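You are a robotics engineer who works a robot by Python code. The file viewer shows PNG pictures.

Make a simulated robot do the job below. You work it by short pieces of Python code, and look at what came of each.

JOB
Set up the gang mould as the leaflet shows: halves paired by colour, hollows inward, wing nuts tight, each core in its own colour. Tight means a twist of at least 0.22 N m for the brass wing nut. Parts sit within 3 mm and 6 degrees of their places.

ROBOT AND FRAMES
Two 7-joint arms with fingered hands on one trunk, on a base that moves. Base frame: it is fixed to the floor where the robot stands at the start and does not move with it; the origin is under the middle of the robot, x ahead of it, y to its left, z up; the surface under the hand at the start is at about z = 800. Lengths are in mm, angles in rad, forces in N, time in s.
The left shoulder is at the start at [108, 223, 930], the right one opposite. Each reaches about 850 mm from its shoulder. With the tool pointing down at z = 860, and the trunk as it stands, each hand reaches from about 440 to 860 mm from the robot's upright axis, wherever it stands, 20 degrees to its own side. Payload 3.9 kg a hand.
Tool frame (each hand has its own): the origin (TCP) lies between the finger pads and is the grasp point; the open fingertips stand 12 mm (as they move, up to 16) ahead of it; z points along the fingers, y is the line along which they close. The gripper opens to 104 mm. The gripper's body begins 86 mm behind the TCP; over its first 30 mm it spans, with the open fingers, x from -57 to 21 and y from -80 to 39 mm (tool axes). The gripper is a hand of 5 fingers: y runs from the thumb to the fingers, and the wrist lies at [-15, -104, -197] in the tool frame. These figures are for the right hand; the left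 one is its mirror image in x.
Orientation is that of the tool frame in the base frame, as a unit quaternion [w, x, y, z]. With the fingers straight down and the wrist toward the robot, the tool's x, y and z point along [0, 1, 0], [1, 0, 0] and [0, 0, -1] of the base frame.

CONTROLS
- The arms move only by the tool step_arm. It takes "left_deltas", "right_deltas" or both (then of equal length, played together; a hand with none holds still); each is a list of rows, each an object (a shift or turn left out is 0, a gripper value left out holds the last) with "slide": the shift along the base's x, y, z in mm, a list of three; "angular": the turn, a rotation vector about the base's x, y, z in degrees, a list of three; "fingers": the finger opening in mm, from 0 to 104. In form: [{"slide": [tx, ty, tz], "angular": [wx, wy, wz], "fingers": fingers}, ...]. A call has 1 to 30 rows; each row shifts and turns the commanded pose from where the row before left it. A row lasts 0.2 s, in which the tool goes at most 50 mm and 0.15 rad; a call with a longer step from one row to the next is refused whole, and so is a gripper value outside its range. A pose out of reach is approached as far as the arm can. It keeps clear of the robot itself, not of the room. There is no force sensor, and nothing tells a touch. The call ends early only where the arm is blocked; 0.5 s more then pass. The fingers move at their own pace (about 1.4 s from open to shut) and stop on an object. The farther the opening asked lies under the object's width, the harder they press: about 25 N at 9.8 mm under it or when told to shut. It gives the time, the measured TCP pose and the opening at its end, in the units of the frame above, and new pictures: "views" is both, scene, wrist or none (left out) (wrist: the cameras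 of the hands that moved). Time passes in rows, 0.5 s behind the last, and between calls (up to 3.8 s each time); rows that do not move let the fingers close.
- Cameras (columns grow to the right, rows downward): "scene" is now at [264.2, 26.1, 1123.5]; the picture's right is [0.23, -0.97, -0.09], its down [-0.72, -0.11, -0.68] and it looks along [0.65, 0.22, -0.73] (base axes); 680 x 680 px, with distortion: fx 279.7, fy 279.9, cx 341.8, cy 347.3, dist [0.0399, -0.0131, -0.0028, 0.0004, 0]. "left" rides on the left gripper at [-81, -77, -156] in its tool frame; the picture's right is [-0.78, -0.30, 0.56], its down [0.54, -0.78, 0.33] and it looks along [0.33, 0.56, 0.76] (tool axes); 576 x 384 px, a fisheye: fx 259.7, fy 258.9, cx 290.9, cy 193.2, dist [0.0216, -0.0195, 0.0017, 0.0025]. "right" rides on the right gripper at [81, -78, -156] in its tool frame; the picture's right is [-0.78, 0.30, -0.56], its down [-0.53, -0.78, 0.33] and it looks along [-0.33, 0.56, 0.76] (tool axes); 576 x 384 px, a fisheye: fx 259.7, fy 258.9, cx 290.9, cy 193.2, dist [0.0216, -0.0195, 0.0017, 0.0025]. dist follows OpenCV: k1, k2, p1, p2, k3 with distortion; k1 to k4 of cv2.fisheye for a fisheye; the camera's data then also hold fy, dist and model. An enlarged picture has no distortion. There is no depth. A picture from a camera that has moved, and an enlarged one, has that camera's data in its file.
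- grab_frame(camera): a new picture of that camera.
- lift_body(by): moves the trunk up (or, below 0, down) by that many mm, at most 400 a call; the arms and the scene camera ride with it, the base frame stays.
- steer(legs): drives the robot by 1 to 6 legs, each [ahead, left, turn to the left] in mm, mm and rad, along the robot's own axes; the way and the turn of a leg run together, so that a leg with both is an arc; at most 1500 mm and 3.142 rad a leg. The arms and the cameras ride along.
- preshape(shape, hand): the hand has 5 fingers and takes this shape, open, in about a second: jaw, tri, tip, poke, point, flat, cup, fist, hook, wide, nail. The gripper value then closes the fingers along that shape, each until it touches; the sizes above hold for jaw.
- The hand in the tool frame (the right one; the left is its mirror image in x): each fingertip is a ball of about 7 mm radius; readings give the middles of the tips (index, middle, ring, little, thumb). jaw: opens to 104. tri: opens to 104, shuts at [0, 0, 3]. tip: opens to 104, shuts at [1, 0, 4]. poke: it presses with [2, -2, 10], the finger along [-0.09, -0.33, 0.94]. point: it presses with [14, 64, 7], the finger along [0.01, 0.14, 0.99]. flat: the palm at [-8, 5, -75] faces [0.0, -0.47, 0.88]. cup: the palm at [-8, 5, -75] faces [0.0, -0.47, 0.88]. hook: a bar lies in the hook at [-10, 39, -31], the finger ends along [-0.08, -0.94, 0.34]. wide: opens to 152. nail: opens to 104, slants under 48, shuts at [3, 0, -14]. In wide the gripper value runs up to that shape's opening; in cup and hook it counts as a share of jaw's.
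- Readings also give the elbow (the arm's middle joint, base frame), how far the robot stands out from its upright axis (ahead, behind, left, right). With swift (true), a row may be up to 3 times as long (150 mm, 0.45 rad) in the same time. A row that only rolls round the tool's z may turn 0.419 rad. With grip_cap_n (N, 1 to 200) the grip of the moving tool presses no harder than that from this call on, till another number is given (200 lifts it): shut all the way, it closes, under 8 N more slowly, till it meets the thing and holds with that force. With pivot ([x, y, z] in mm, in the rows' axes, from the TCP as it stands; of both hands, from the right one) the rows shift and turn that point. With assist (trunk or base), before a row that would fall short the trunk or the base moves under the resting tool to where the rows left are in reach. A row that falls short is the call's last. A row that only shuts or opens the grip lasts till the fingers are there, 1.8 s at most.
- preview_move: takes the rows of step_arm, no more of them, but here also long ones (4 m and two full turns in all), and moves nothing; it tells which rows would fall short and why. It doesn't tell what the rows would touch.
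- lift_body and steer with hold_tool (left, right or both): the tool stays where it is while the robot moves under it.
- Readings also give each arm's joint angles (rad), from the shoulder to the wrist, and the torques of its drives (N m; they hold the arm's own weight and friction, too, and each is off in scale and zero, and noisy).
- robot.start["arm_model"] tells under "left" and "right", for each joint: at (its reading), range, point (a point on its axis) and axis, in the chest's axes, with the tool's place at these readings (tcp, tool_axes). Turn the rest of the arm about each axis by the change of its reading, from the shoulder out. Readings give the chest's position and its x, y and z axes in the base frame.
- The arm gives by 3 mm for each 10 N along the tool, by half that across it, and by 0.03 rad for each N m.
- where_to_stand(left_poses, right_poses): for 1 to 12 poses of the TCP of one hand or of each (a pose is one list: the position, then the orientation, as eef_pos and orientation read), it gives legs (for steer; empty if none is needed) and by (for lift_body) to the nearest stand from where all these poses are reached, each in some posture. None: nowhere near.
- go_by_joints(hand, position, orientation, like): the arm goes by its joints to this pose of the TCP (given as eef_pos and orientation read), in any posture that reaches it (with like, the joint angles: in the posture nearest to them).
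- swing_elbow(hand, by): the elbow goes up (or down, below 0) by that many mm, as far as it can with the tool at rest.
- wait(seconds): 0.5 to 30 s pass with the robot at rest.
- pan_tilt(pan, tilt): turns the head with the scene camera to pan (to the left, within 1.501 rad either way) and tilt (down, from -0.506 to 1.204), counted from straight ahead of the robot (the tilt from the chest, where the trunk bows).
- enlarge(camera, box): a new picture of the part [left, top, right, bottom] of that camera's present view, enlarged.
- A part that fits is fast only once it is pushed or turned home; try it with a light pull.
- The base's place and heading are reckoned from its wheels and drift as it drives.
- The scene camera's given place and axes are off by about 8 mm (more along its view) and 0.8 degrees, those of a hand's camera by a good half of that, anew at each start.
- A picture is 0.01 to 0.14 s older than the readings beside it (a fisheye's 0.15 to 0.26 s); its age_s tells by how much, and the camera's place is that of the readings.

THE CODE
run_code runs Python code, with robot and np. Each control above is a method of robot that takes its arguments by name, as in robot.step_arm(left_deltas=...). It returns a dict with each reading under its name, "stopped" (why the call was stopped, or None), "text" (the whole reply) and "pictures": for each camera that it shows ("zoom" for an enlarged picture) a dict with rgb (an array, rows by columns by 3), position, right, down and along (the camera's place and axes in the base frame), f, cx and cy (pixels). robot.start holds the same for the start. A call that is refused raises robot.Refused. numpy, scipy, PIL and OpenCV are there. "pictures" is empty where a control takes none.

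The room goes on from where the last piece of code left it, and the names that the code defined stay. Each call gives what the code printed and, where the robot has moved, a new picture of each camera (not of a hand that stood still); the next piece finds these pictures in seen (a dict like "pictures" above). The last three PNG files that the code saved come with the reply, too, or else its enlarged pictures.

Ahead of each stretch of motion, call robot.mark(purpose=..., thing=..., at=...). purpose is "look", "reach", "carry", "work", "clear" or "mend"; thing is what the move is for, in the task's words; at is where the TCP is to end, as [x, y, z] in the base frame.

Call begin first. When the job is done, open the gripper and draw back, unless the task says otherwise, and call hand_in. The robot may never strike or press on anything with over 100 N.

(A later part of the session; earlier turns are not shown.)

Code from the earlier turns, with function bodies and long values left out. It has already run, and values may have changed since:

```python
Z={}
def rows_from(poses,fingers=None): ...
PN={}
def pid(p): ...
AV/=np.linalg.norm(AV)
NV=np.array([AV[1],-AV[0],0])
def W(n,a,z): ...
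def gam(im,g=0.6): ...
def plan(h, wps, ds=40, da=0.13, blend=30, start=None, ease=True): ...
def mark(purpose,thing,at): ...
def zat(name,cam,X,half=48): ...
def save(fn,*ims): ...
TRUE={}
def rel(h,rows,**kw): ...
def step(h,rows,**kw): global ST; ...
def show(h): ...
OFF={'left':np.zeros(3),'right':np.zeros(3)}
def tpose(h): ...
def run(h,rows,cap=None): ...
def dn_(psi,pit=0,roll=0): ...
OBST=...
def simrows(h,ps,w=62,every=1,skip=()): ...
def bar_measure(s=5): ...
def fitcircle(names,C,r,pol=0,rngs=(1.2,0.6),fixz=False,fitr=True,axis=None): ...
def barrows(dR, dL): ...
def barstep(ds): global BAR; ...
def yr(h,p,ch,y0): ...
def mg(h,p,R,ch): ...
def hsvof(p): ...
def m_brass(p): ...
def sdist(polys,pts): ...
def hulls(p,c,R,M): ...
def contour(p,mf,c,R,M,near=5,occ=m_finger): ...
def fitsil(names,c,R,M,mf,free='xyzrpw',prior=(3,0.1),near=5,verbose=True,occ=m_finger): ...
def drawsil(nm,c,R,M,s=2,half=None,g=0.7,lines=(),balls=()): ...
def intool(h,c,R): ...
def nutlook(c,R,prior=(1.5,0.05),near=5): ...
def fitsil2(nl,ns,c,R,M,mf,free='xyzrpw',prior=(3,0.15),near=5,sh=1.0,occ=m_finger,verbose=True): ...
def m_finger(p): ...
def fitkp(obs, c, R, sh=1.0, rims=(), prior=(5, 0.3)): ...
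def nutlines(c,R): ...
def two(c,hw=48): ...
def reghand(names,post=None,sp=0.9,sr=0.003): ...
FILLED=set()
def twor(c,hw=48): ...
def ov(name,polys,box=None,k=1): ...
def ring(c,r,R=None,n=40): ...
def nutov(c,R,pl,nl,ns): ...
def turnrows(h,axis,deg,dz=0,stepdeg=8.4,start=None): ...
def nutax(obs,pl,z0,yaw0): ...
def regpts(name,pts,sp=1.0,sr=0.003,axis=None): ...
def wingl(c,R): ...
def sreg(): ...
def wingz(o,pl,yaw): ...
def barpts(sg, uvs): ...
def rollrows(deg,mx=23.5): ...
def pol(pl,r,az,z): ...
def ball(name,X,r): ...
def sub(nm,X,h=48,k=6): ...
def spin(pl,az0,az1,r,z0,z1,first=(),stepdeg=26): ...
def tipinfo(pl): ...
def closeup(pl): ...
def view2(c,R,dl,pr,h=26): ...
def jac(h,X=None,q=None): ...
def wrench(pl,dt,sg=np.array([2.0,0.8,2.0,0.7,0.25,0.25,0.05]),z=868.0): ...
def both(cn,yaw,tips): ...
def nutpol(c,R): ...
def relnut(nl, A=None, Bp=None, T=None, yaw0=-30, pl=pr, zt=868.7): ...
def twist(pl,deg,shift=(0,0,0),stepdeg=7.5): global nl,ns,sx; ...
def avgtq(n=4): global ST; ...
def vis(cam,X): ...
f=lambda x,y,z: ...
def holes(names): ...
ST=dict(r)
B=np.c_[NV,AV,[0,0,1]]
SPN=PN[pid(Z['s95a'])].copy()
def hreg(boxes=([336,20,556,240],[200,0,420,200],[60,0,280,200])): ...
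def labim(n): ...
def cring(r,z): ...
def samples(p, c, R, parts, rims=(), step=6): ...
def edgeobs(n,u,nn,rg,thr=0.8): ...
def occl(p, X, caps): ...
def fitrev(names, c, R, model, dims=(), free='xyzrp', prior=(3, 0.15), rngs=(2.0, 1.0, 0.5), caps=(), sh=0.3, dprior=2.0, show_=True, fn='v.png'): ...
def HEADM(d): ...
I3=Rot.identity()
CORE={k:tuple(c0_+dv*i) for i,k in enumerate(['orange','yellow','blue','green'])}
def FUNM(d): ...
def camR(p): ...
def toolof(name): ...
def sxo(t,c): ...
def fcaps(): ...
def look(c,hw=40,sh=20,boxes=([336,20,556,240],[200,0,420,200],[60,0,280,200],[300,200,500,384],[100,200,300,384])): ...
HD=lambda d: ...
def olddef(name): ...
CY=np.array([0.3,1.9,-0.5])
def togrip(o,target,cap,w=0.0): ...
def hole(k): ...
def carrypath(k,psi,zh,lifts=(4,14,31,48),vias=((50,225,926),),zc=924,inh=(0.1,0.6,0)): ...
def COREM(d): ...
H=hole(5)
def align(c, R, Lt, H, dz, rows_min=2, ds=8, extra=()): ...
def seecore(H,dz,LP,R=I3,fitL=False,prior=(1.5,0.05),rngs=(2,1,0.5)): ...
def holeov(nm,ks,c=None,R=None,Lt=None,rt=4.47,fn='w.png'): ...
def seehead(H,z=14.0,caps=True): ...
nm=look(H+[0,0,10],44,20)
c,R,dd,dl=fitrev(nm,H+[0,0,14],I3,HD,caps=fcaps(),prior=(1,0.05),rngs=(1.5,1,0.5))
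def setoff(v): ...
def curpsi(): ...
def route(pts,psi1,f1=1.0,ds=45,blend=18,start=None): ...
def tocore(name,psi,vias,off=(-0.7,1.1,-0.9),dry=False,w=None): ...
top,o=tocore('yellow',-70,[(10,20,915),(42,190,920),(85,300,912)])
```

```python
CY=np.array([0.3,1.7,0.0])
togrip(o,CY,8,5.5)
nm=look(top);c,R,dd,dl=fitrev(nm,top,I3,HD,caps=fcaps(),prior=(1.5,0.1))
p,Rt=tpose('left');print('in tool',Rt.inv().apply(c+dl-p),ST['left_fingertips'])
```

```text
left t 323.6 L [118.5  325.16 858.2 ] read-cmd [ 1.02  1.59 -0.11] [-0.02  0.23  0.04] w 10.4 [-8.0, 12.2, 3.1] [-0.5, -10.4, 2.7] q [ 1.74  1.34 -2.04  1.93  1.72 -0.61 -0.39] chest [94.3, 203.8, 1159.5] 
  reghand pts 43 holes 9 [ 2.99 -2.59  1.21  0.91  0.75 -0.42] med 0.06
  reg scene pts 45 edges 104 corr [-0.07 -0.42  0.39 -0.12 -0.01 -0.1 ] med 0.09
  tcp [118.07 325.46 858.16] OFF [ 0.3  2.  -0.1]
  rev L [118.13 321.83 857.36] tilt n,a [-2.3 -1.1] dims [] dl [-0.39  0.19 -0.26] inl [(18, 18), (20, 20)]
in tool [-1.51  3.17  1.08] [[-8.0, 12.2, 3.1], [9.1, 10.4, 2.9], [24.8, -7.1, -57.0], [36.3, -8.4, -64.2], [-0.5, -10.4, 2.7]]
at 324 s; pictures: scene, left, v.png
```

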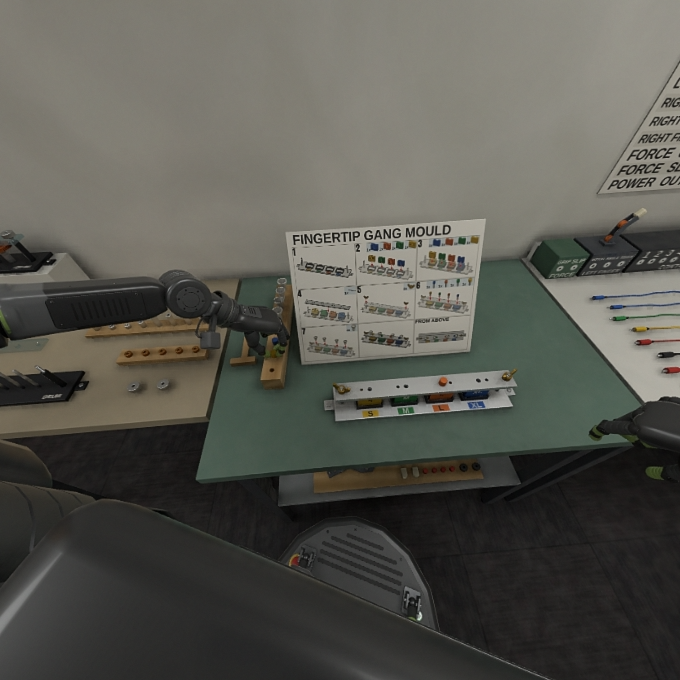

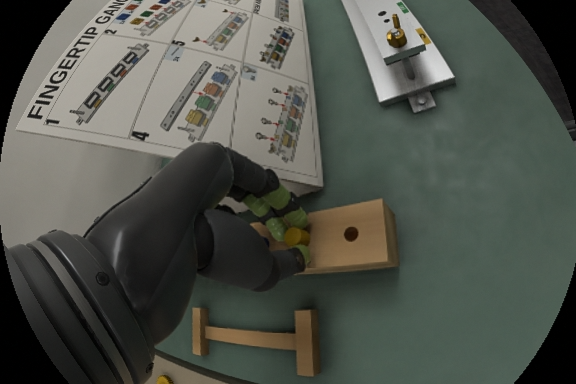

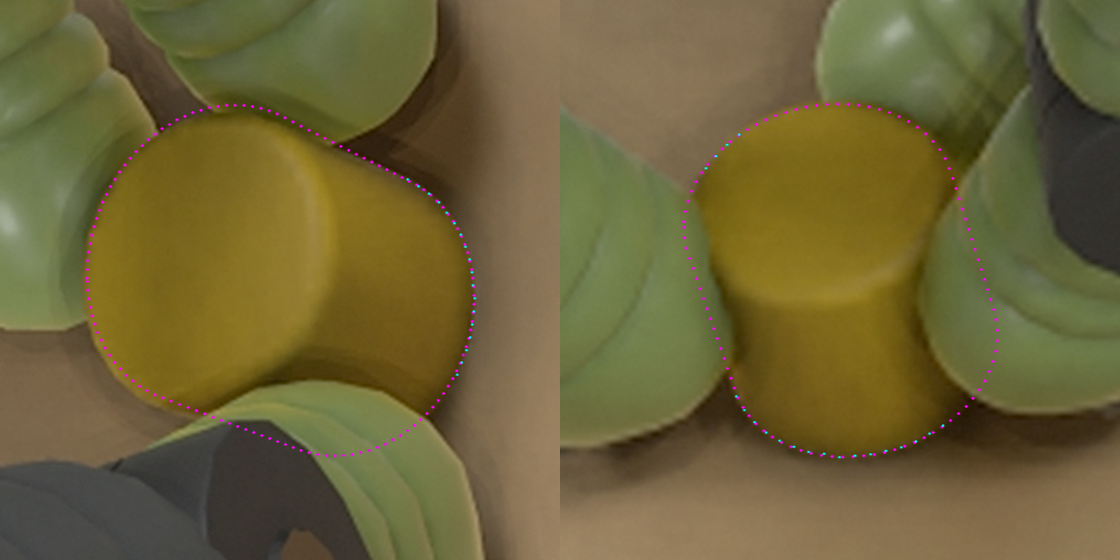

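```python
def carry(name,k,psi,zh,vias,off,lifts=(4,14,28,42),inh=(-0.5,2.0,0),zc=915,dry=False,zend=13.5):
    p,Rt=tpose('left');off0=OFF['left'].copy()
    ps=carrypath(k,psi,zh,lifts=lifts,vias=vias,zc=zc,inh=inh)
    d=off0-B@np.array(off,float);n0=len(lifts)
    ps=[(x+d*np.clip((i-n0)/(len(ps)-1-n0),0,1),R_) for i,(x,R_) in enumerate(ps)]
    if dry:simrows('left',ps,w=12,skip=('rack','cores'));return
    mark('carry',name,hole(k)+[0,0,zend]);run('left',rows_from(ps)+[{'slide':[0,0,0]}])
carry('yellow core',2,-92,906,((88,290,915),(42,170,918)),(0.7,1.8,-1.2),dry=True)
carry('yellow core',2,-92,906,((88,290,915),(42,170,918)),(0.7,1.8,-1.2))
H=hole(2)
def seecore(H,dz,LP,R=None,fitL=False,prior=(2.0,0.06),rngs=(2.5,1.5,1,0.5),inh=None):
    nm=look(H+[0,0,dz+16],56,26)
    p,Rt=tpose('left');c0=H+[0,0,dz+14+LP] if inh is None else p+Rt.apply(inh)
    c,R,dd,dl=fitrev(nm,c0,R or I3,COREM,(4.47,LP),caps=fcaps(),prior=prior,rngs=rngs,dprior=3.0 if fitL else 0.05)
    print('  tip-hole',((c-R.apply([0,0,14+dd[1]])-H)@B).round(2),'in tool',Rt.inv().apply(c+dl-p).round(2),'torques',ST['left_joint torques'])
    return nm,c,R,dd[1]
nm,c,R,LP=seecore(H,8,24.5,fitL=True,inh=(-0.5,2,0.5))
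```

```text
[118. 325. 858.] q [ 1.73  1.34 -2.04  1.93  1.72 -0.61 -0.4 ] m 0.53 {'leaf': 37, 'table': 47, 'fun': 51}
[118. 325. 862.] q [ 1.74  1.35 -2.04  1.93  1.72 -0.62 -0.4 ] m 0.53 {'leaf': 38, 'table': 51, 'fun': 52}
[118. 325. 872.] q [ 1.76  1.36 -2.03  1.94  1.73 -0.64 -0.39] m 0.54 {'leaf': 40, 'fun': 56, 'table': 61}
[118. 325. 886.] q [ 1.79  1.37 -2.01  1.95  1.74 -0.68 -0.38] m 0.56 {'leaf': 44, 'fun': 63, 'table': 75}
[118. 325. 900.] q [ 1.82  1.38 -1.99  1.96  1.75 -0.72 -0.37] m 0.55 {'leaf': 48, 'fun': 73, 'table': 89}
[107. 312. 906.] q [ 1.83  1.36 -1.99  2.    1.72 -0.73 -0.33] m 0.51 {'leaf': 45, 'fun': 85, 'table': 94}
[ 86. 284. 915.] q [ 1.84  1.31 -1.98  2.07  1.68 -0.74 -0.25] m 0.45 {'leaf': 47, 'guss': 103, 'table': 104}
[ 72. 250. 916.] q [ 1.84  1.22 -1.98  2.09  1.65 -0.72 -0.18] m 0.43 {'leaf': 57, 'nutL': 73, 'bar': 85}
[ 59. 215. 917.] q [ 1.83  1.12 -1.98  2.09  1.62 -0.7  -0.12] m 0.42 {'nutL': 49, 'bar': 63, 'leaf': 69}
[ 46. 181. 918.] q [ 1.82  1.01 -1.97  2.08  1.6  -0.68 -0.06] m 0.43 {'nutL': 37, 'bar': 54, 'moulds': 69}
[ 26. 150. 918.] q [ 1.82  0.91 -1.96  2.09  1.56 -0.66  0.  ] m 0.43 {'nutL': 30, 'bar': 48, 'moulds': 57}
[  4. 121. 917.] q [ 1.81  0.81 -1.95  2.09  1.52 -0.65  0.07] m 0.42 {'nutL': 33, 'bar': 47, 'moulds': 55}
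[ -0. 116. 907.] q [ 1.79  0.79 -1.96  2.08  1.49 -0.64  0.09] m 0.43 {'nutL': 27, 'bar': 37, 'moulds': 45}
left t 327.4 L [  0.25 116.24 906.8 ] read-cmd [ 1.01  2.16 -0.4 ] [-0.22  0.51  0.05] w 10.1 [-9.0, 11.3, 3.9] [-0.9, -10.9, 1.8] q [ 1.8   0.79 -1.95  2.09  1.49 -0.64  0.1 ] chest [94.0, 202.2, 1157.5] 
  reghand pts 10 holes 11 [-0.38 -0.91 -0.78  1.45  0.35 -0.23] med 0.07
  reg scene pts 35 edges 113 corr [ 0.01 -0.47  0.64 -0.19 -0.04 -0.11] med 0.11
  tcp [ -0.59 117.11 906.12] OFF [-0.2  3.2 -1.1]
  rev L [ -1.38 112.21 906.26] tilt n,a [-1.5 -2.7] dims [ 4.79 28.37] dl [-0.    0.04 -0.  ] inl [(13, 19), (20, 27)]
  tip-hole [0.02 0.42 5.75] in tool [-0.65  4.89 -0.13] torques [13.7, 0.08, 9.82, 1.02, 0.02, 0.53, -0.05]
at 327 s; pictures: scene, left, v.png
```

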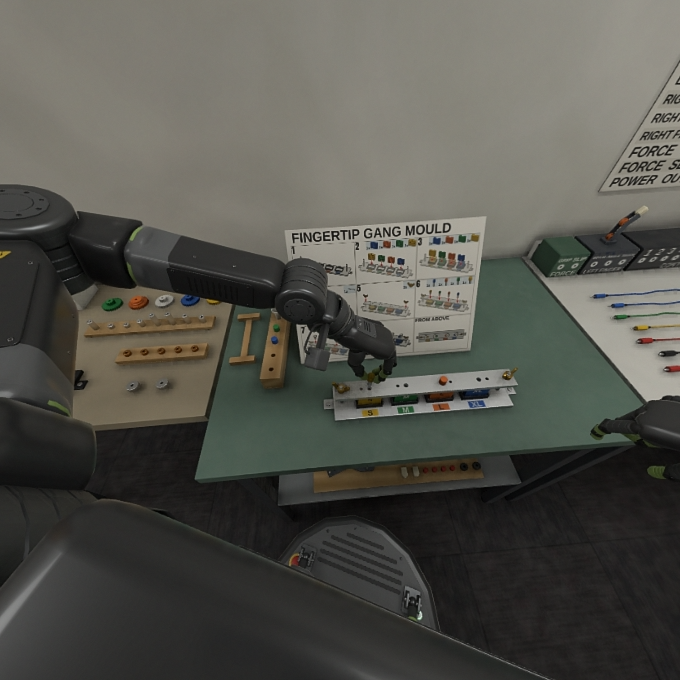

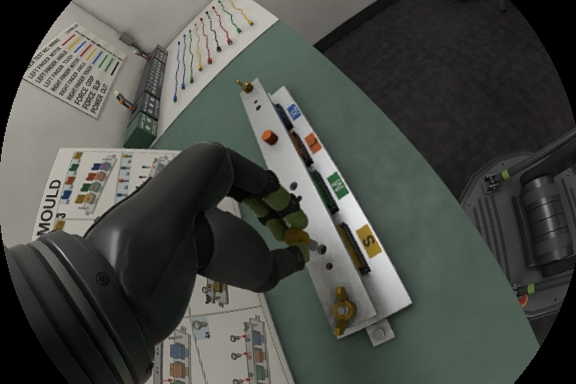

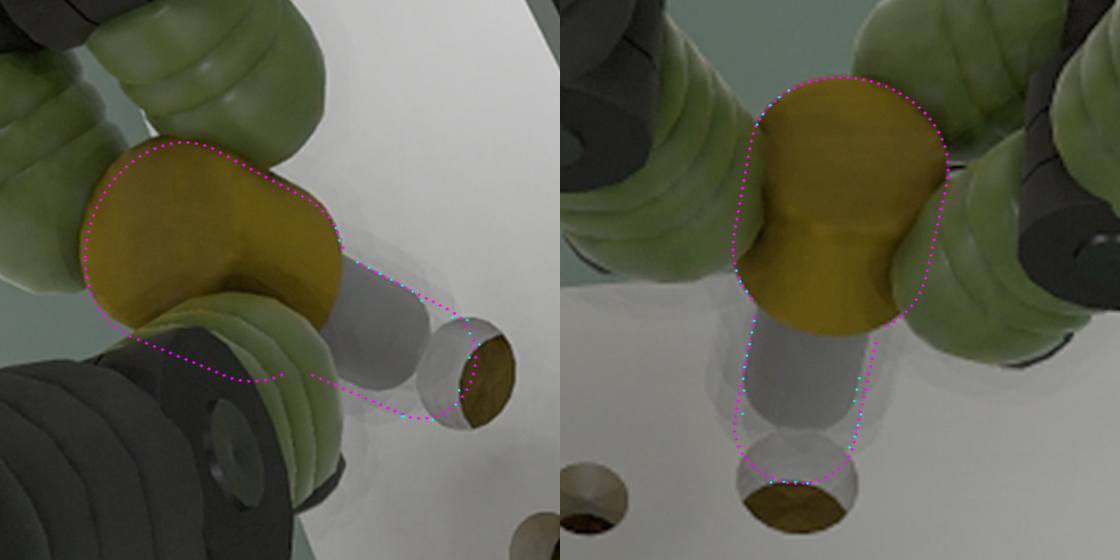

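```python
def refit(nm,H,LP,inh=(-0.5,2.5,0.5),fitL=True,R=None,sh=0.2):
    p,Rt=tpose('left');c0=p+Rt.apply(inh)
    c,R,dd,dl=fitrev(nm,c0,R or I3,lambda d:COREM((4.47,d[0])),(LP,),caps=fcaps(),prior=(1.5,0.08),rngs=(2.0,1.5,1,0.5),dprior=3.0 if fitL else 0.05,sh=sh)
    print('  tip-hole',((c-R.apply([0,0,14+dd[0]])-H)@B).round(2),'in tool',Rt.inv().apply(c+dl-p).round(2));return c,R,dd[0]
c,R,LP=refit(nm,H,20)
```

```text
rev L [ -1.73 112.16 907.07] tilt n,a [-0.5 -3.8] dims [20.08] dl [ 0.02 -0.15  0.08] inl [(20, 20), (31, 31)]
  tip-hole [-1.11  0.65 14.86] in tool [-0.93  5.14 -1.01]
at 327 s; pictures: v.png
```

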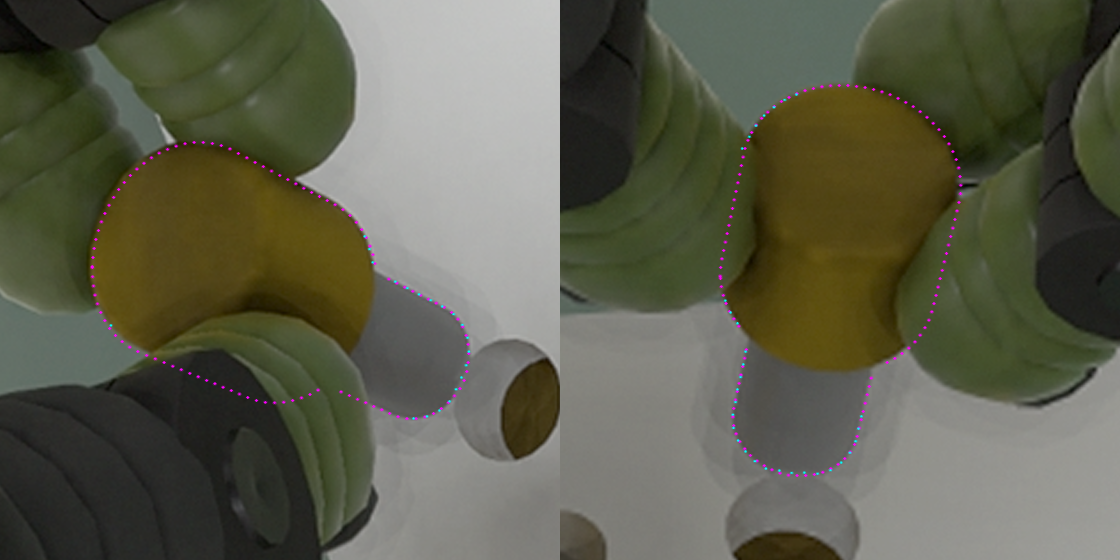

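```python
LP=20.0
run('left',align(c,R,14+LP,H,3.5,ds=5)+[{'slide':[0,0,0]}])
FILLED.add(2)
nm=look(H+[0,0,18],56,26);c,R,_=refit(nm,H,LP,inh=(-0.7,4.0,0),fitL=False)
holeov(nm,[2,1])
```

```text
tip off [-1.11  0.65 11.45] tilt 3.9
left t 328.4 L [  3.22 117.3  894.7 ] read-cmd [ 2.47  1.45 -0.79] [0.2  0.16 0.03] w 10.1 [-9.0, 11.3, 3.9] [-0.9, -10.9, 1.8] q [ 1.74  0.83 -1.97  2.09  1.45 -0.55  0.06] chest [94.1, 203.8, 1160.2] 
  reghand pts 9 holes 10 [ 2.87 -1.38 -1.77  0.73  0.93 -0.21] med 0.08
  reg scene pts 39 edges 123 corr [-0.03 -0.35  0.82 -0.22 -0.09  0.01] med 0.15
  tcp [  3.   117.8  894.32] OFF [ 2.   2.3 -1.2]
  rev L [  2.47 113.53 893.65] tilt n,a [ 0.4 -0.5] dims [20.] dl [0.06 0.04 0.  ] inl [(20, 22), (24, 27)]
  tip-hole [2.51 0.07 1.45] in tool [-0.32  4.19  0.95]
at 328 s; pictures: scene, left, v.png, w.png
```

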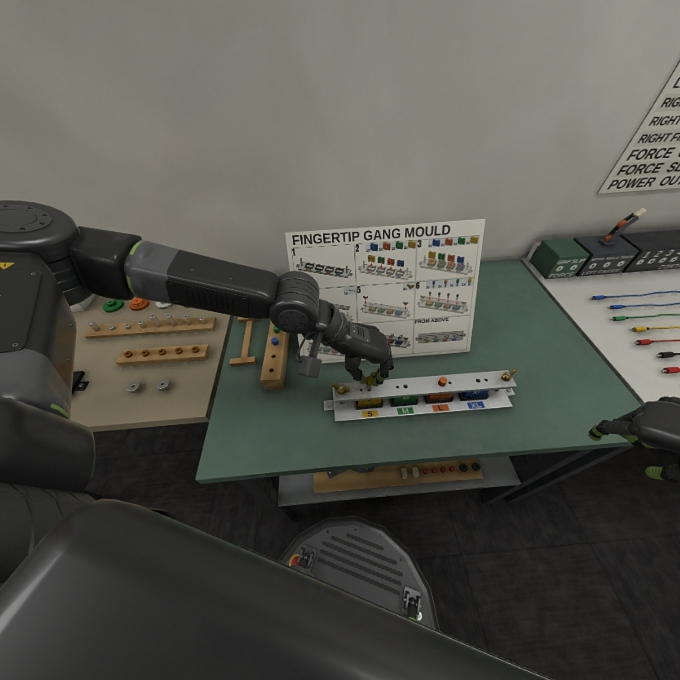

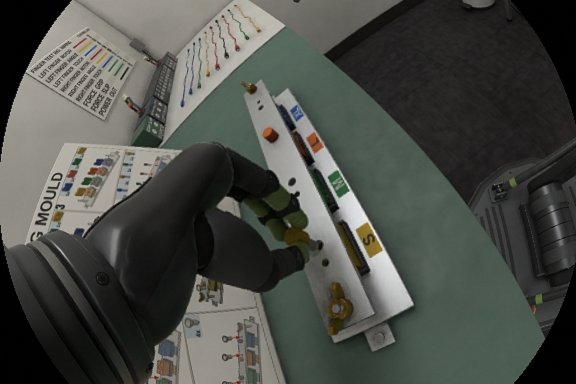

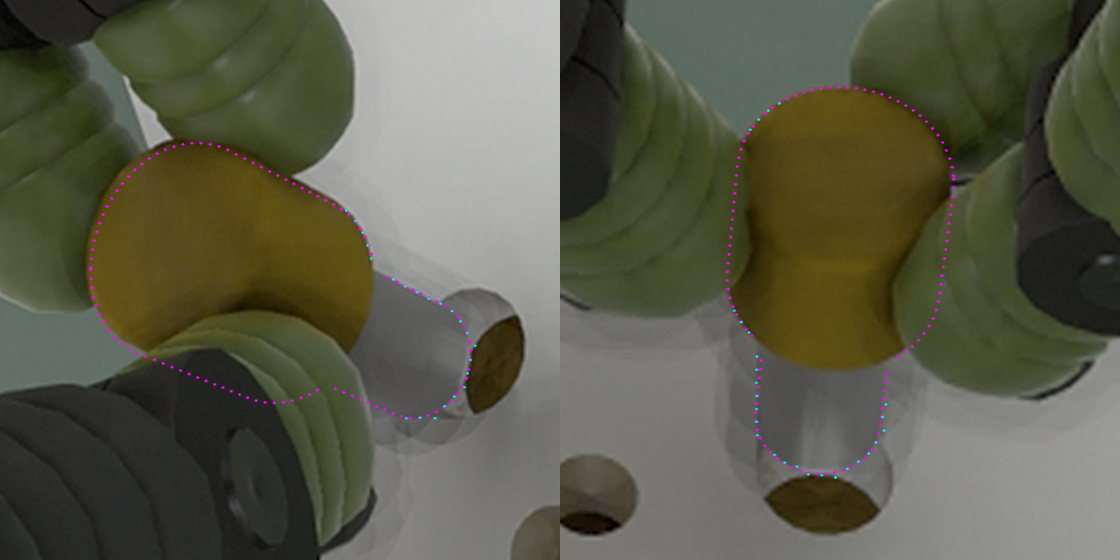

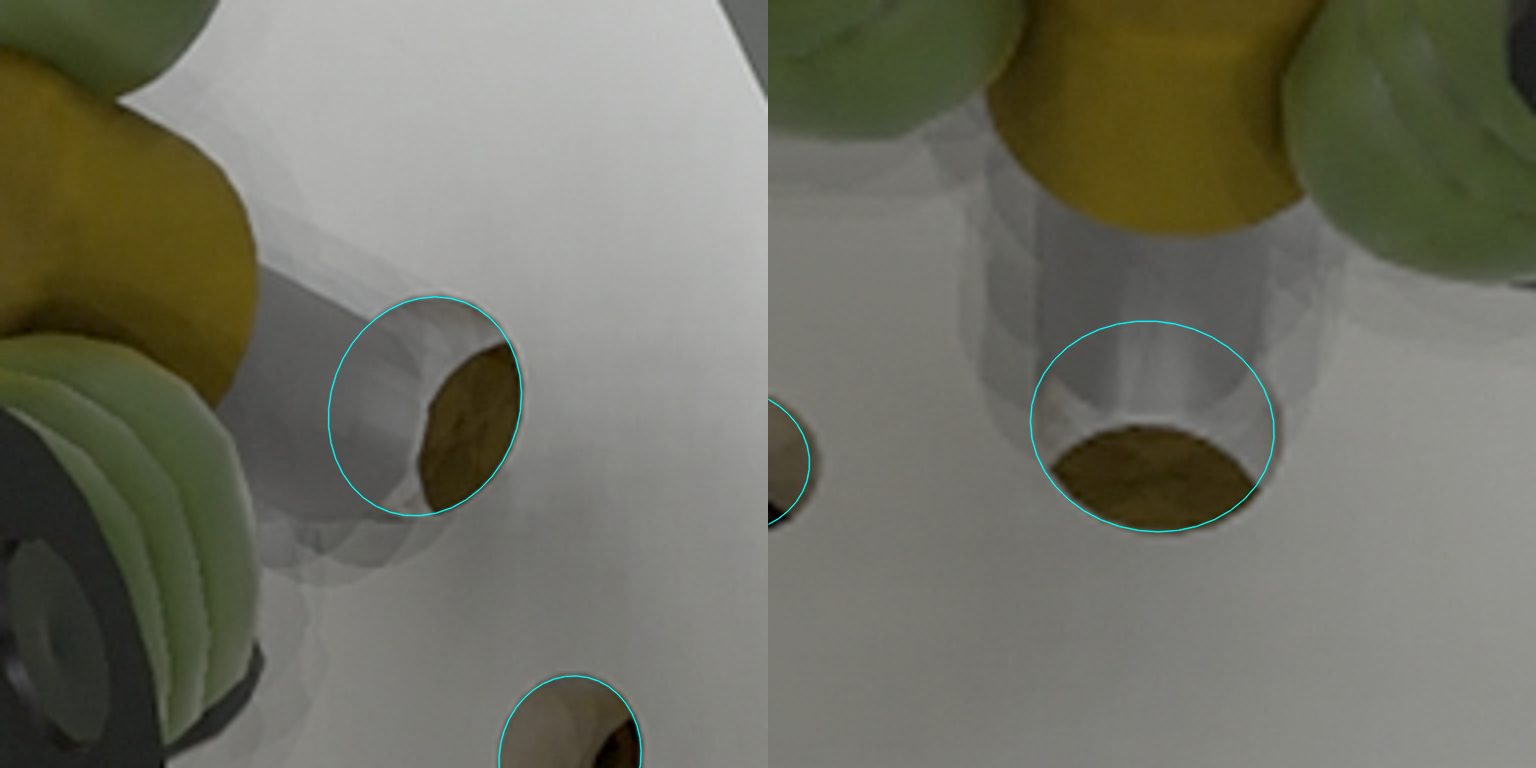

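```python
rel('left',[(-2.1,-0.2,0),(0,0,-0.5),(0,0,-2.5),(0,0,-3),(0,0,0)]);print(ST['left_joint torques'])
nm=look(H+[0,0,14],56,26);c,R,_=refit(nm,H,LP,inh=(-0.7,4.0,0),fitL=False)
holeov(nm,[2,1])
```

```text
left t 329.7 L [ -0.23 116.06 887.5 ] read-cmd [ 0.98  0.64 -1.99] [0.2  0.16 0.03] w 8.9 [-8.3, 10.4, 3.9] [0.2, -9.1, 2.6] q [ 1.73  0.83 -1.97  2.09  1.42 -0.54  0.09] chest [94.0, 203.9, 1160.2] 
[12.94, 0.67, 8.61, 1.72, 0.0, 0.57, 0.03]
  reghand pts 10 holes 10 [ 1.12 -0.85 -0.26  0.03  1.24  0.02] med 0.08
  reg scene pts 39 edges 121 corr [-0.02 -0.3   0.82 -0.2  -0.08 -0.01] med 0.14
  tcp [  0.45 116.75 887.13] OFF [ 1.6  1.5 -2.4]
  rev L [ -0.82 112.19 888.62] tilt n,a [-1.4 -2.6] dims [20.] dl [-0.02 -0.05  0.03] inl [(17, 20), (15, 19)]
  tip-hole [ 0.3  -0.01 -3.53] in tool [-1.14  4.74 -1.22]
at 330 s; pictures: scene, left, v.png, w.png
```

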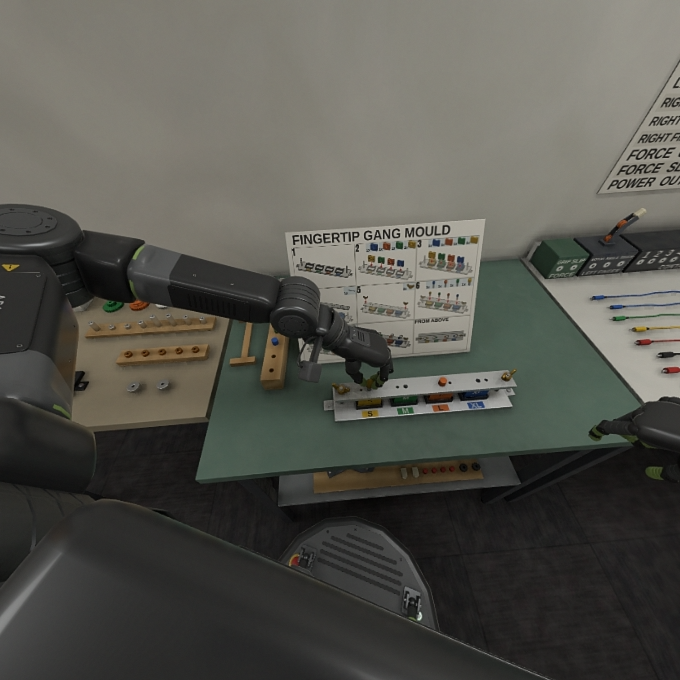

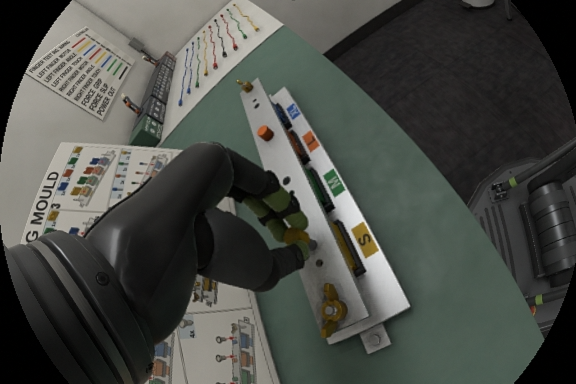

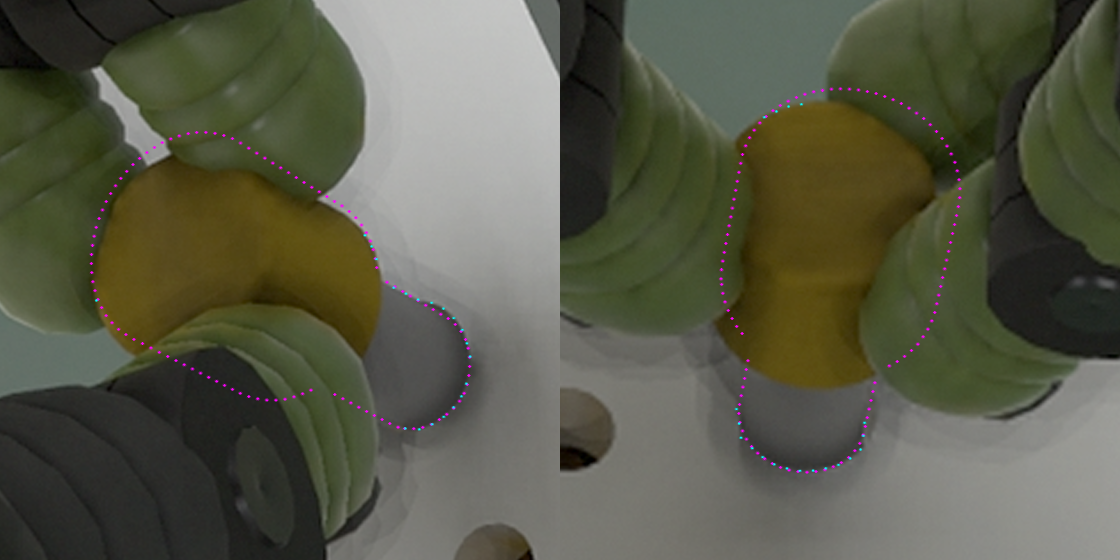

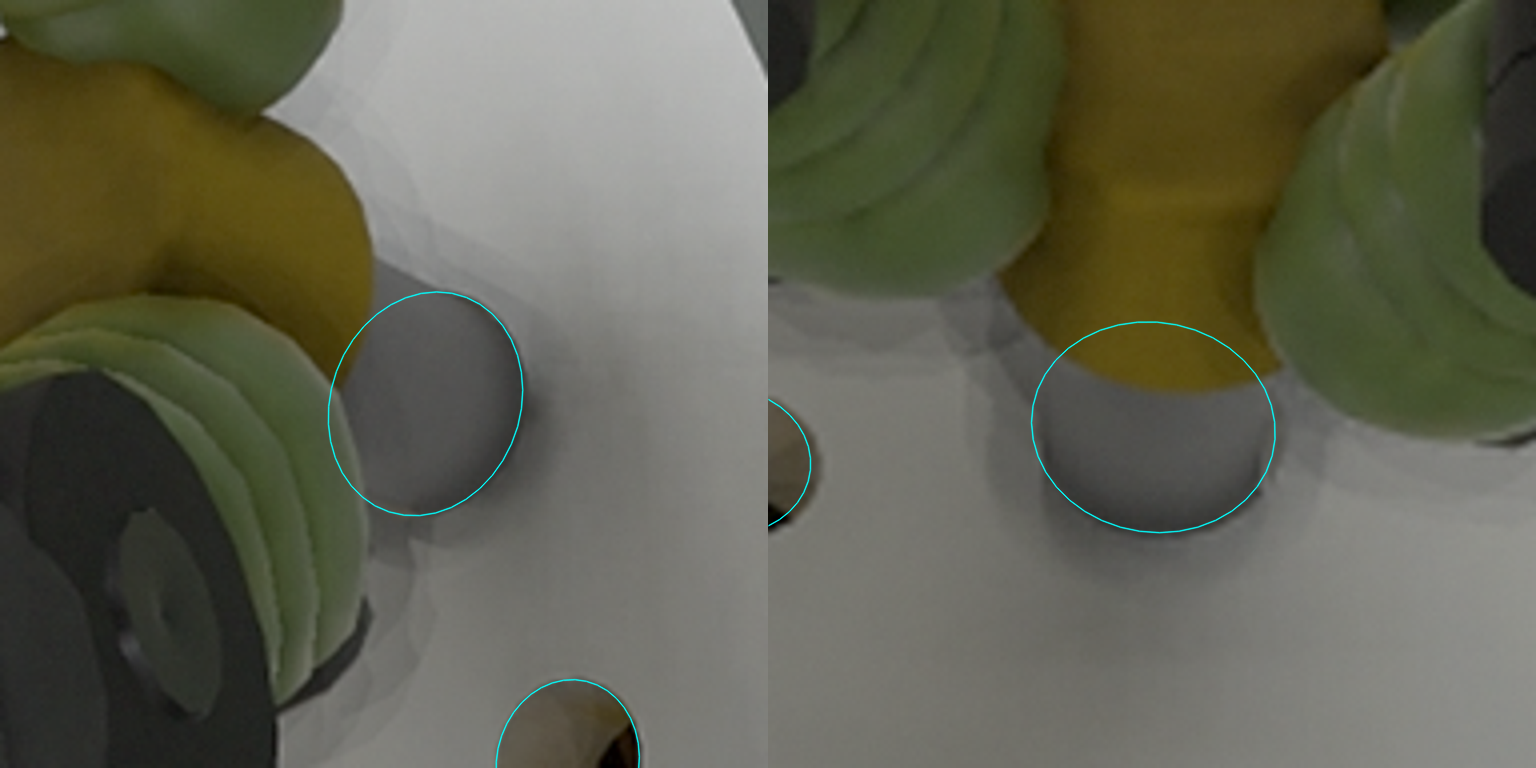

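```python
rel('left',[(0,0,-6),(0,0,-5.5),(0,0,-3),(0,0,-2),(0,0,0)]);print(ST['left_joint torques'])
nm,c=seehead(H)
```

```text
left t 330.7 L [ -0.49 117.14 871.1 ] read-cmd [ 0.88  1.74 -1.89] [0.21 0.27 0.03] w 8.8 [-8.3, 10.4, 3.9] [0.2, -9.1, 2.6] q [ 1.69  0.82 -1.98  2.07  1.37 -0.52  0.1 ] chest [94.2, 203.9, 1160.2] 
[12.9, -0.6, 8.99, 1.72, 0.06, 0.63, -0.02]
  reghand pts 11 holes 2 [ 4.15 -3.3  -0.74  0.07 -0.3  -2.01] med 0.09
  reg scene pts 40 edges 109 corr [ 0.03 -0.46  0.87 -0.32 -0.03 -0.16] med 0.08
  tcp [ -1.27 117.33 873.17] OFF [-0.2  2.   0.2]
  rev L [ -0.3  113.77 871.47] tilt n,a [0. 0.] dims [] dl [ 0.4  -0.29  0.32] inl [(11, 11), (11, 13)]
  head bottom over bar -0.73 in tool [1.56 3.64 1.62]
at 331 s; pictures: scene, left, v.png
```

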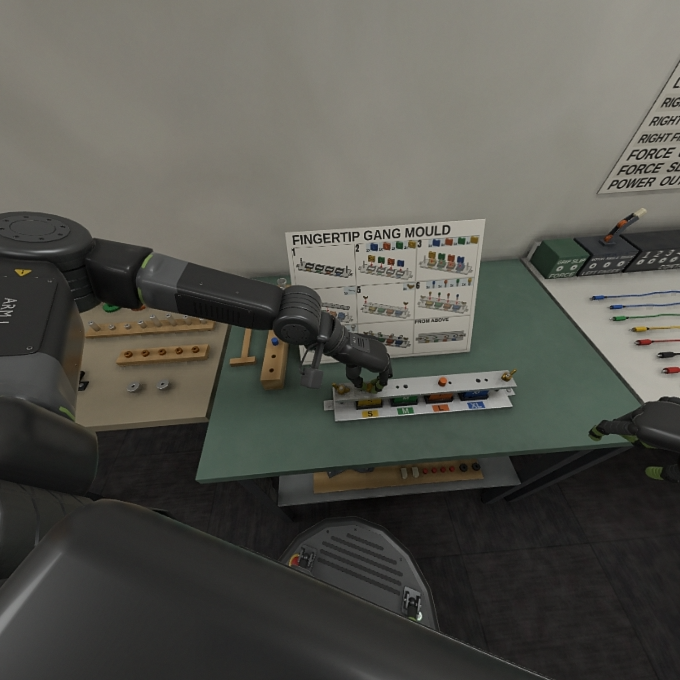

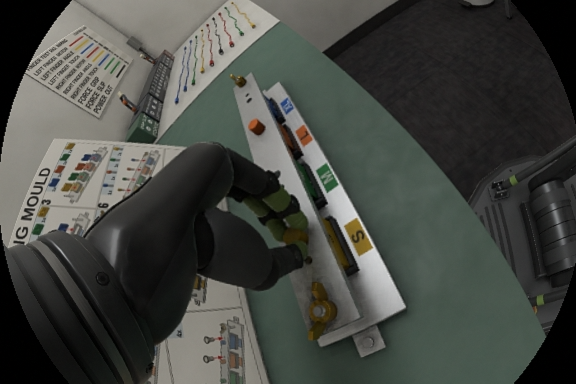

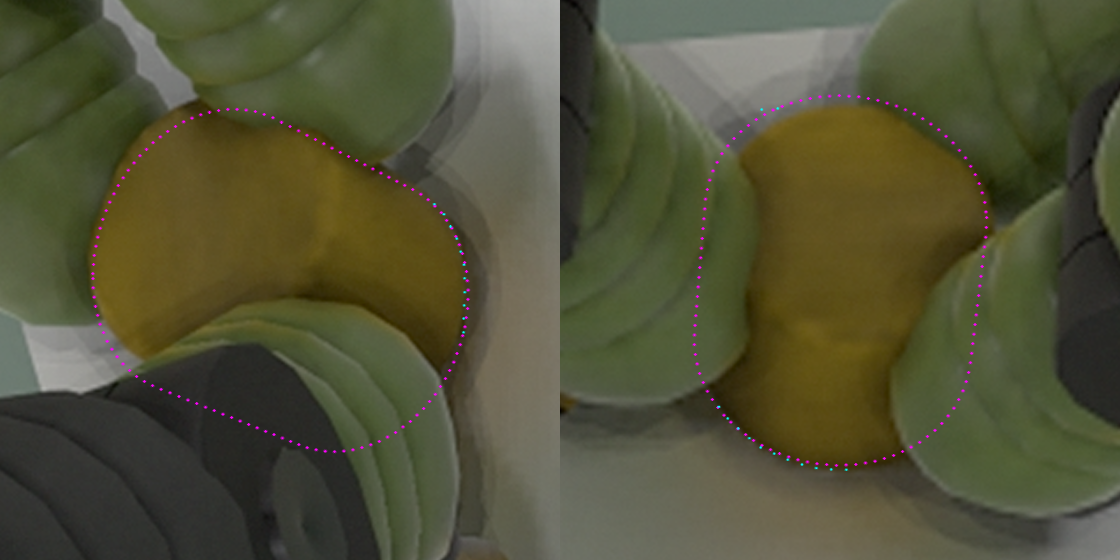

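```python
def presspull(name,H,dn=2.0,up=2.5):
    mark('work',name,H+[0,0,13])
    rel('left',[(0,0,-dn/2),(0,0,-dn/2),(0,0,0)]);t0=np.array(ST['left_joint torques']);print(t0)
    zat('pp0','scene',H+[0,0,10],20)
    rel('left',[(0,0,dn),(0,0,up),(0,0,0)]);t1=np.array(ST['left_joint torques']);print(t1)
    wrench(H,t1-t0,z=870)
    zat('pp1','scene',H+[0,0,10],20)
    for n in ('pp0','pp1'):PN[pid(Z[n])]=SPN
    save('w.png',*[ov(n,[(ring(H+[0,0,-0.6],7.45),(255,0,255)),(ring(H+[0,0,13.4],7.45),(255,0,255))],(212,212,468,468),3) for n in ('pp0','pp1')])
presspull('yellow core',H)
```

```text
left t 331.8 L [ -0.94 116.06 868.5 ] read-cmd [ 0.28  0.74 -2.49] [-0.04  0.07  0.04] w 6.3 [-8.4, 6.8, 2.7] [-1.0, -7.3, 1.8] q [ 1.68  0.82 -1.98  2.07  1.36 -0.52  0.11] chest [94.0, 204.2, 1160.2] 
[11.8  -1.48  7.5   1.66  0.04  0.68 -0.02]
left t 333.1 L [  0.91 116.54 873.5 ] read-cmd [ 2.18  0.94 -1.99] [0.08 0.17 0.03] w 5.0 [-7.7, 8.4, 3.2] [0.3, -9.3, 1.7] q [ 1.69  0.82 -1.98  2.07  1.38 -0.52  0.09] chest [94.0, 203.9, 1160.2] 
[13.62  0.8   8.94  1.47 -0.05  0.62 -0.01]
F(n,a,z),Mz [1.39 5.59 8.26 0.04] sd [1.03 2.31 3.48 0.08] res [-0.97  0.3  -0.27  0.13 -0.04  0.05  0.  ]
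[[ 0.27 -0.11  0.37 -0.  ]
 [ 0.28  0.26  0.01  1.  ]
 [ 0.11 -0.27  0.38 -0.05]
 [-0.48 -0.01  0.05 -0.94]
 [-0.14  0.01  0.01  0.33]
 [-0.03 -0.19  0.12 -0.05]
 [-0.04 -0.01  0.01  0.76]]
at 333 s; pictures: scene, left, w.png
```

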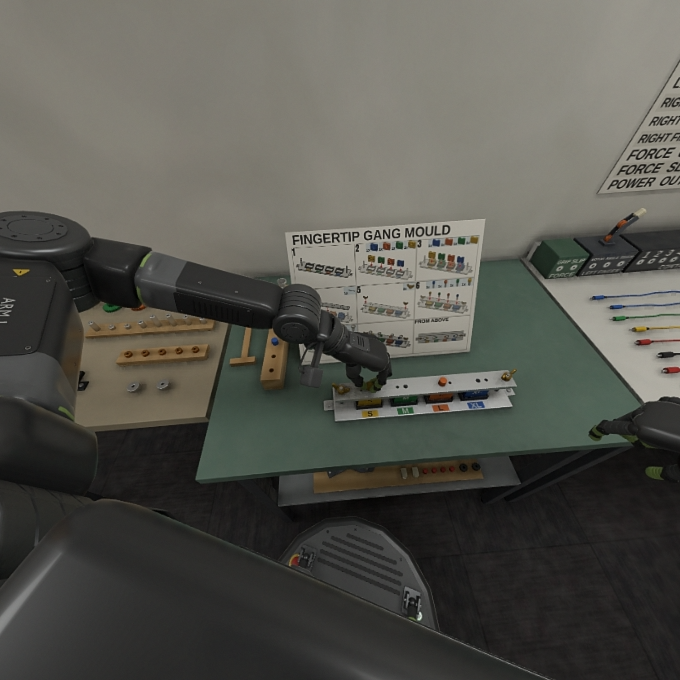

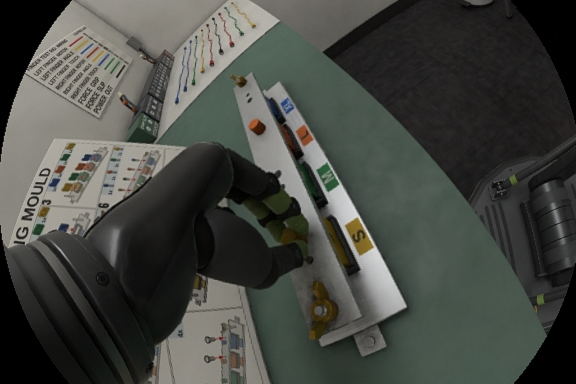

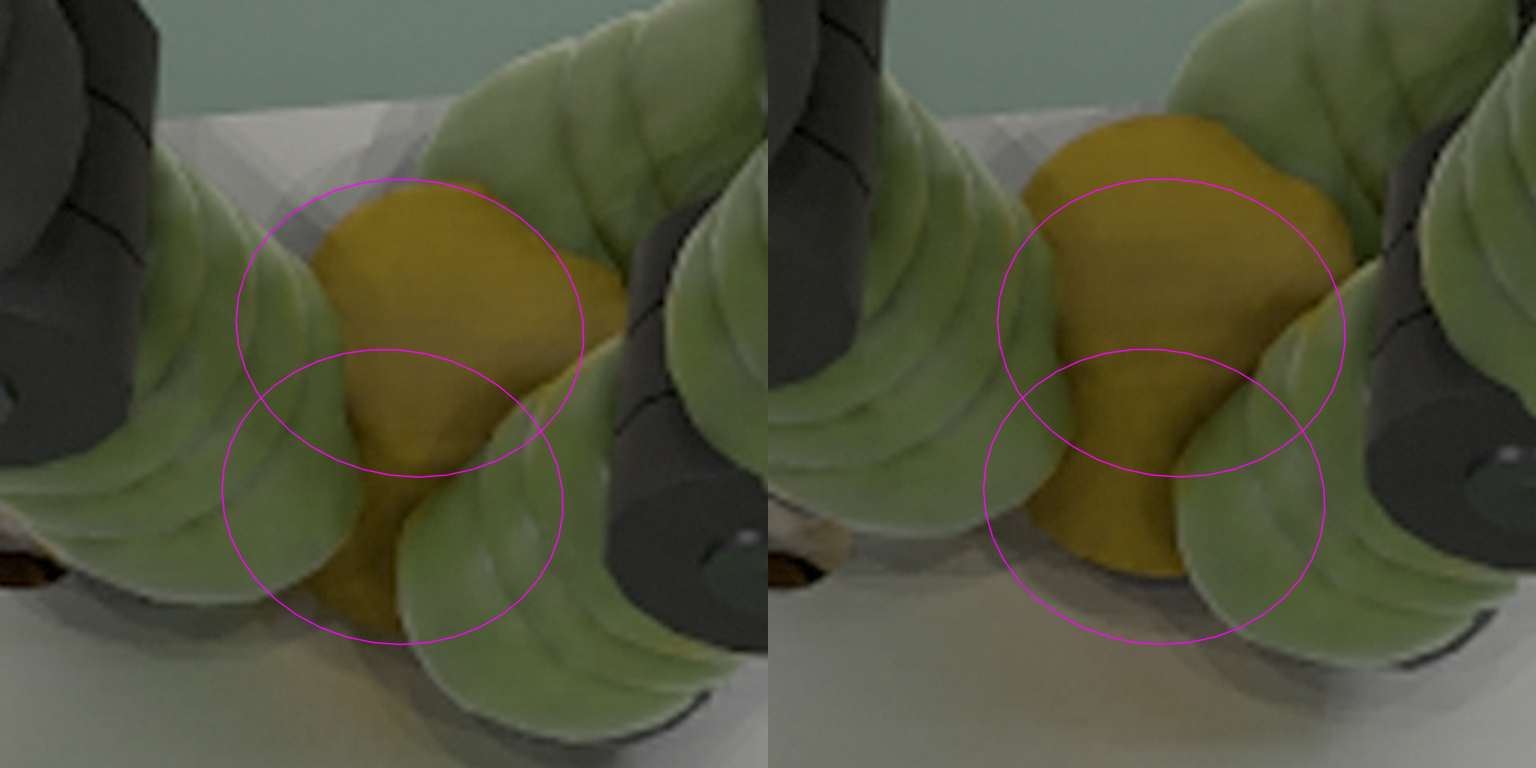

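```python
mark('work','yellow core',H+[0,0,20])
rel('left',[(0,0.5,-2),(0,0,-1.5),(0,0,0,18),(0,0,1),(0,0,8),(0,0,6,0),(0,0,0),(0,0,0)]);t0=np.array(ST['left_joint torques']);print(t0,ST['left_fingertips'])
nm=look(H+[0,0,10],44,20)
c,R,dd,dl=fitrev(nm,H+[0,0,13.4],I3,HD,caps=fcaps(),prior=(1,0.05),rngs=(1.5,1,0.5));print((c-H)@B)
save('w.png',gam(Z[nm[0]]['rgb'],0.7),gam(Z[nm[1]]['rgb'],0.7))
```

```text
left t 336.0 L [  0.88 116.74 886.4 ] read-cmd [ 2.1   0.64 -0.59] [0.08 0.17 0.03] w 0.0 [-8.7, 4.1, 4.9] [0.1, -6.9, 3.0] q [ 1.71  0.83 -1.96  2.09  1.41 -0.55  0.09] chest [94.0, 203.9, 1160.2] 
[13.16  0.39  9.02  1.05 -0.04  0.6  -0.02] [[-8.7, 4.1, 4.9], [8.7, 2.9, 4.0], [24.6, -6.9, -56.4], [37.1, -8.1, -62.1], [0.1, -6.9, 3.0]]
  reghand pts 10 holes 13 [ 3.12 -2.03 -0.51  1.08  0.66 -0.27] med 0.07
  reg scene pts 39 edges 103 corr [-0.08 -0.55  0.43 -0.16 -0.   -0.14] med 0.1
  tcp [  0.32 117.09 886.08] OFF [ 1.4  1.3 -0.9]
  rev L [  0.16 113.31 871.11] tilt n,a [-0.4  0.6] dims [] dl [0.21 0.09 0.02] inl [(24, 24), (28, 28)]
[ 0.46 -0.46 12.91]
at 336 s; pictures: scene, left, v.png, w.png
```

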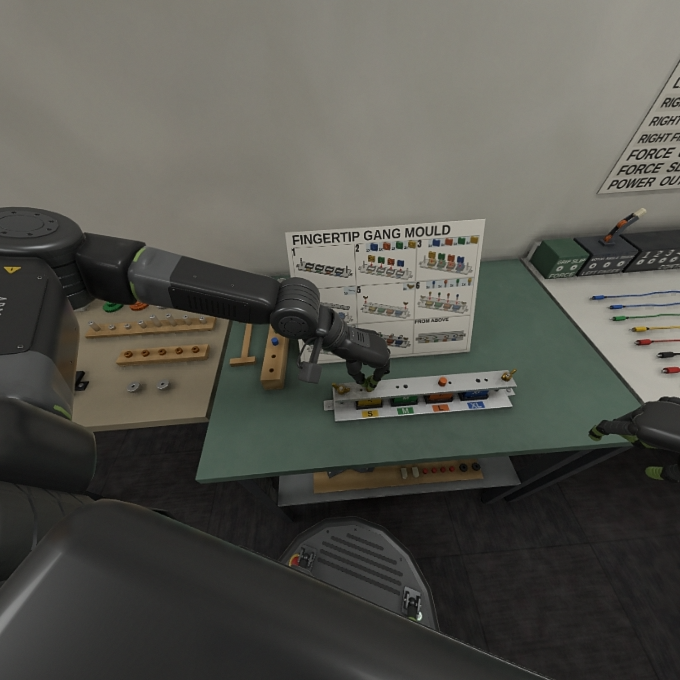

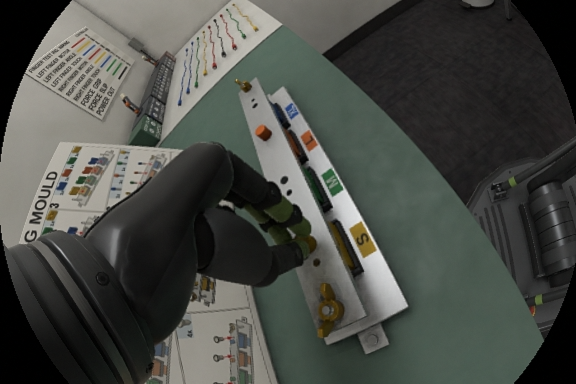

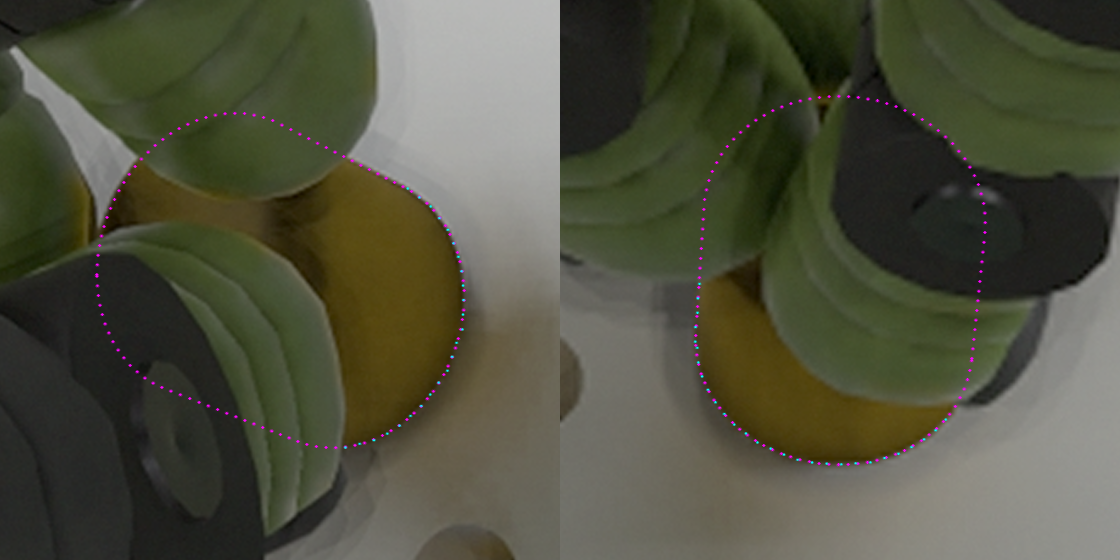

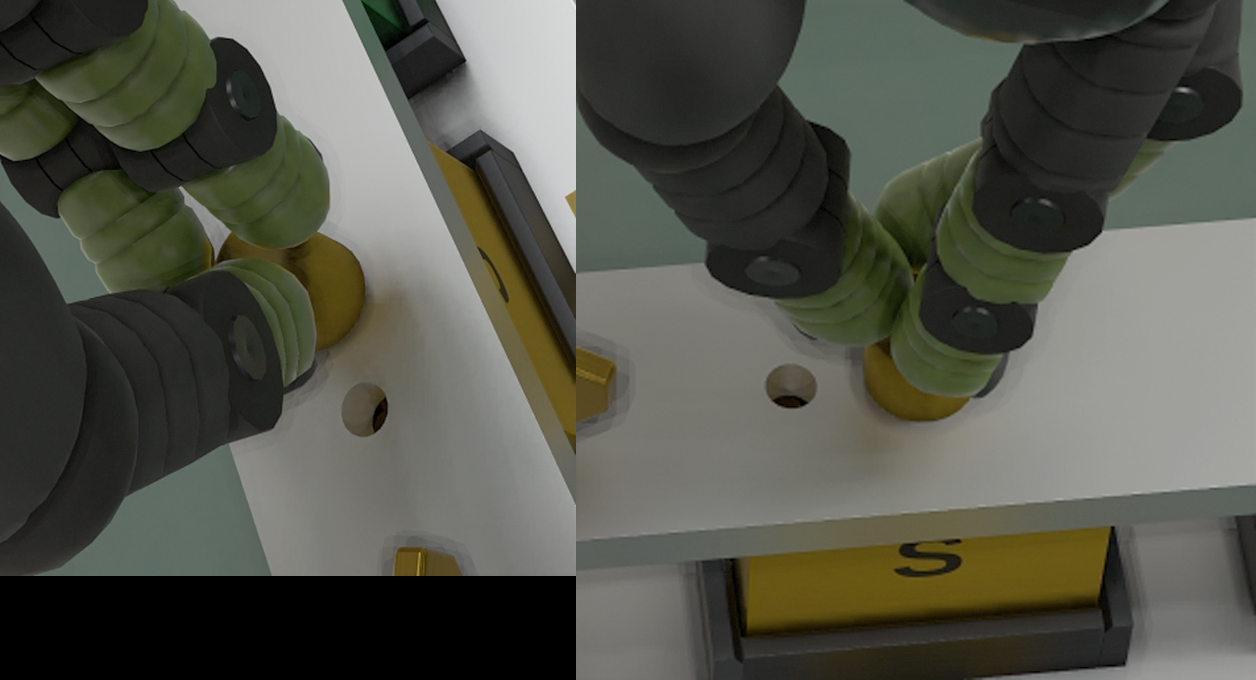

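```python
rel('left',[(-0.4,-2,-3),(0,0,-3),(0,0,-2.5),(0,0,-1.5),(0,0,0)]);t1=np.array(ST['left_joint torques']);print(t1,ST['left_fingertips'])
wrench(H,t1-t0,z=872)
zat('pp0','scene',H+[0,0,10],20);PN[pid(Z['pp0'])]=SPN
save('w.png',ov('pp0',[(ring(H+[0,0,-0.6],7.45),(255,0,255)),(ring(H+[0,0,13.4],7.45),(255,0,255))],(212,212,468,468),3))
```

```text
left t 337.5 L [ -0.86 114.25 881.9 ] read-cmd [0.7  0.36 4.91] [-0.17 -0.04  0.04] w 0.0 [-8.6, -1.7, 3.0] [0.4, -5.7, 3.0] q [ 1.72  0.82 -1.99  2.09  1.39 -0.52  0.1 ] chest [93.0, 202.4, 1157.7] 
[10.38  0.33  3.9   0.66 -0.15 -0.31 -0.07] [[-8.6, -1.7, 3.0], [8.3, -0.4, 2.9], [25.6, -4.6, -64.5], [36.3, -5.8, -70.3], [0.4, -5.7, 3.0]]
F(n,a,z),Mz [ 0.16 -0.77 -9.34  0.05] sd [1.   2.29 3.56 0.09] res [ 0.53  0.2  -1.85  0.1  -0.02  0.06  0.  ]
[[ 0.26 -0.11  0.37 -0.  ]
 [ 0.27  0.25  0.02  0.99]
 [ 0.1  -0.28  0.38 -0.07]
 [-0.48 -0.    0.04 -0.94]
 [-0.15  0.01  0.01  0.33]
 [-0.03 -0.2   0.12 -0.07]
 [-0.04 -0.01  0.01  0.76]]
at 337 s; pictures: scene, left, w.png
```

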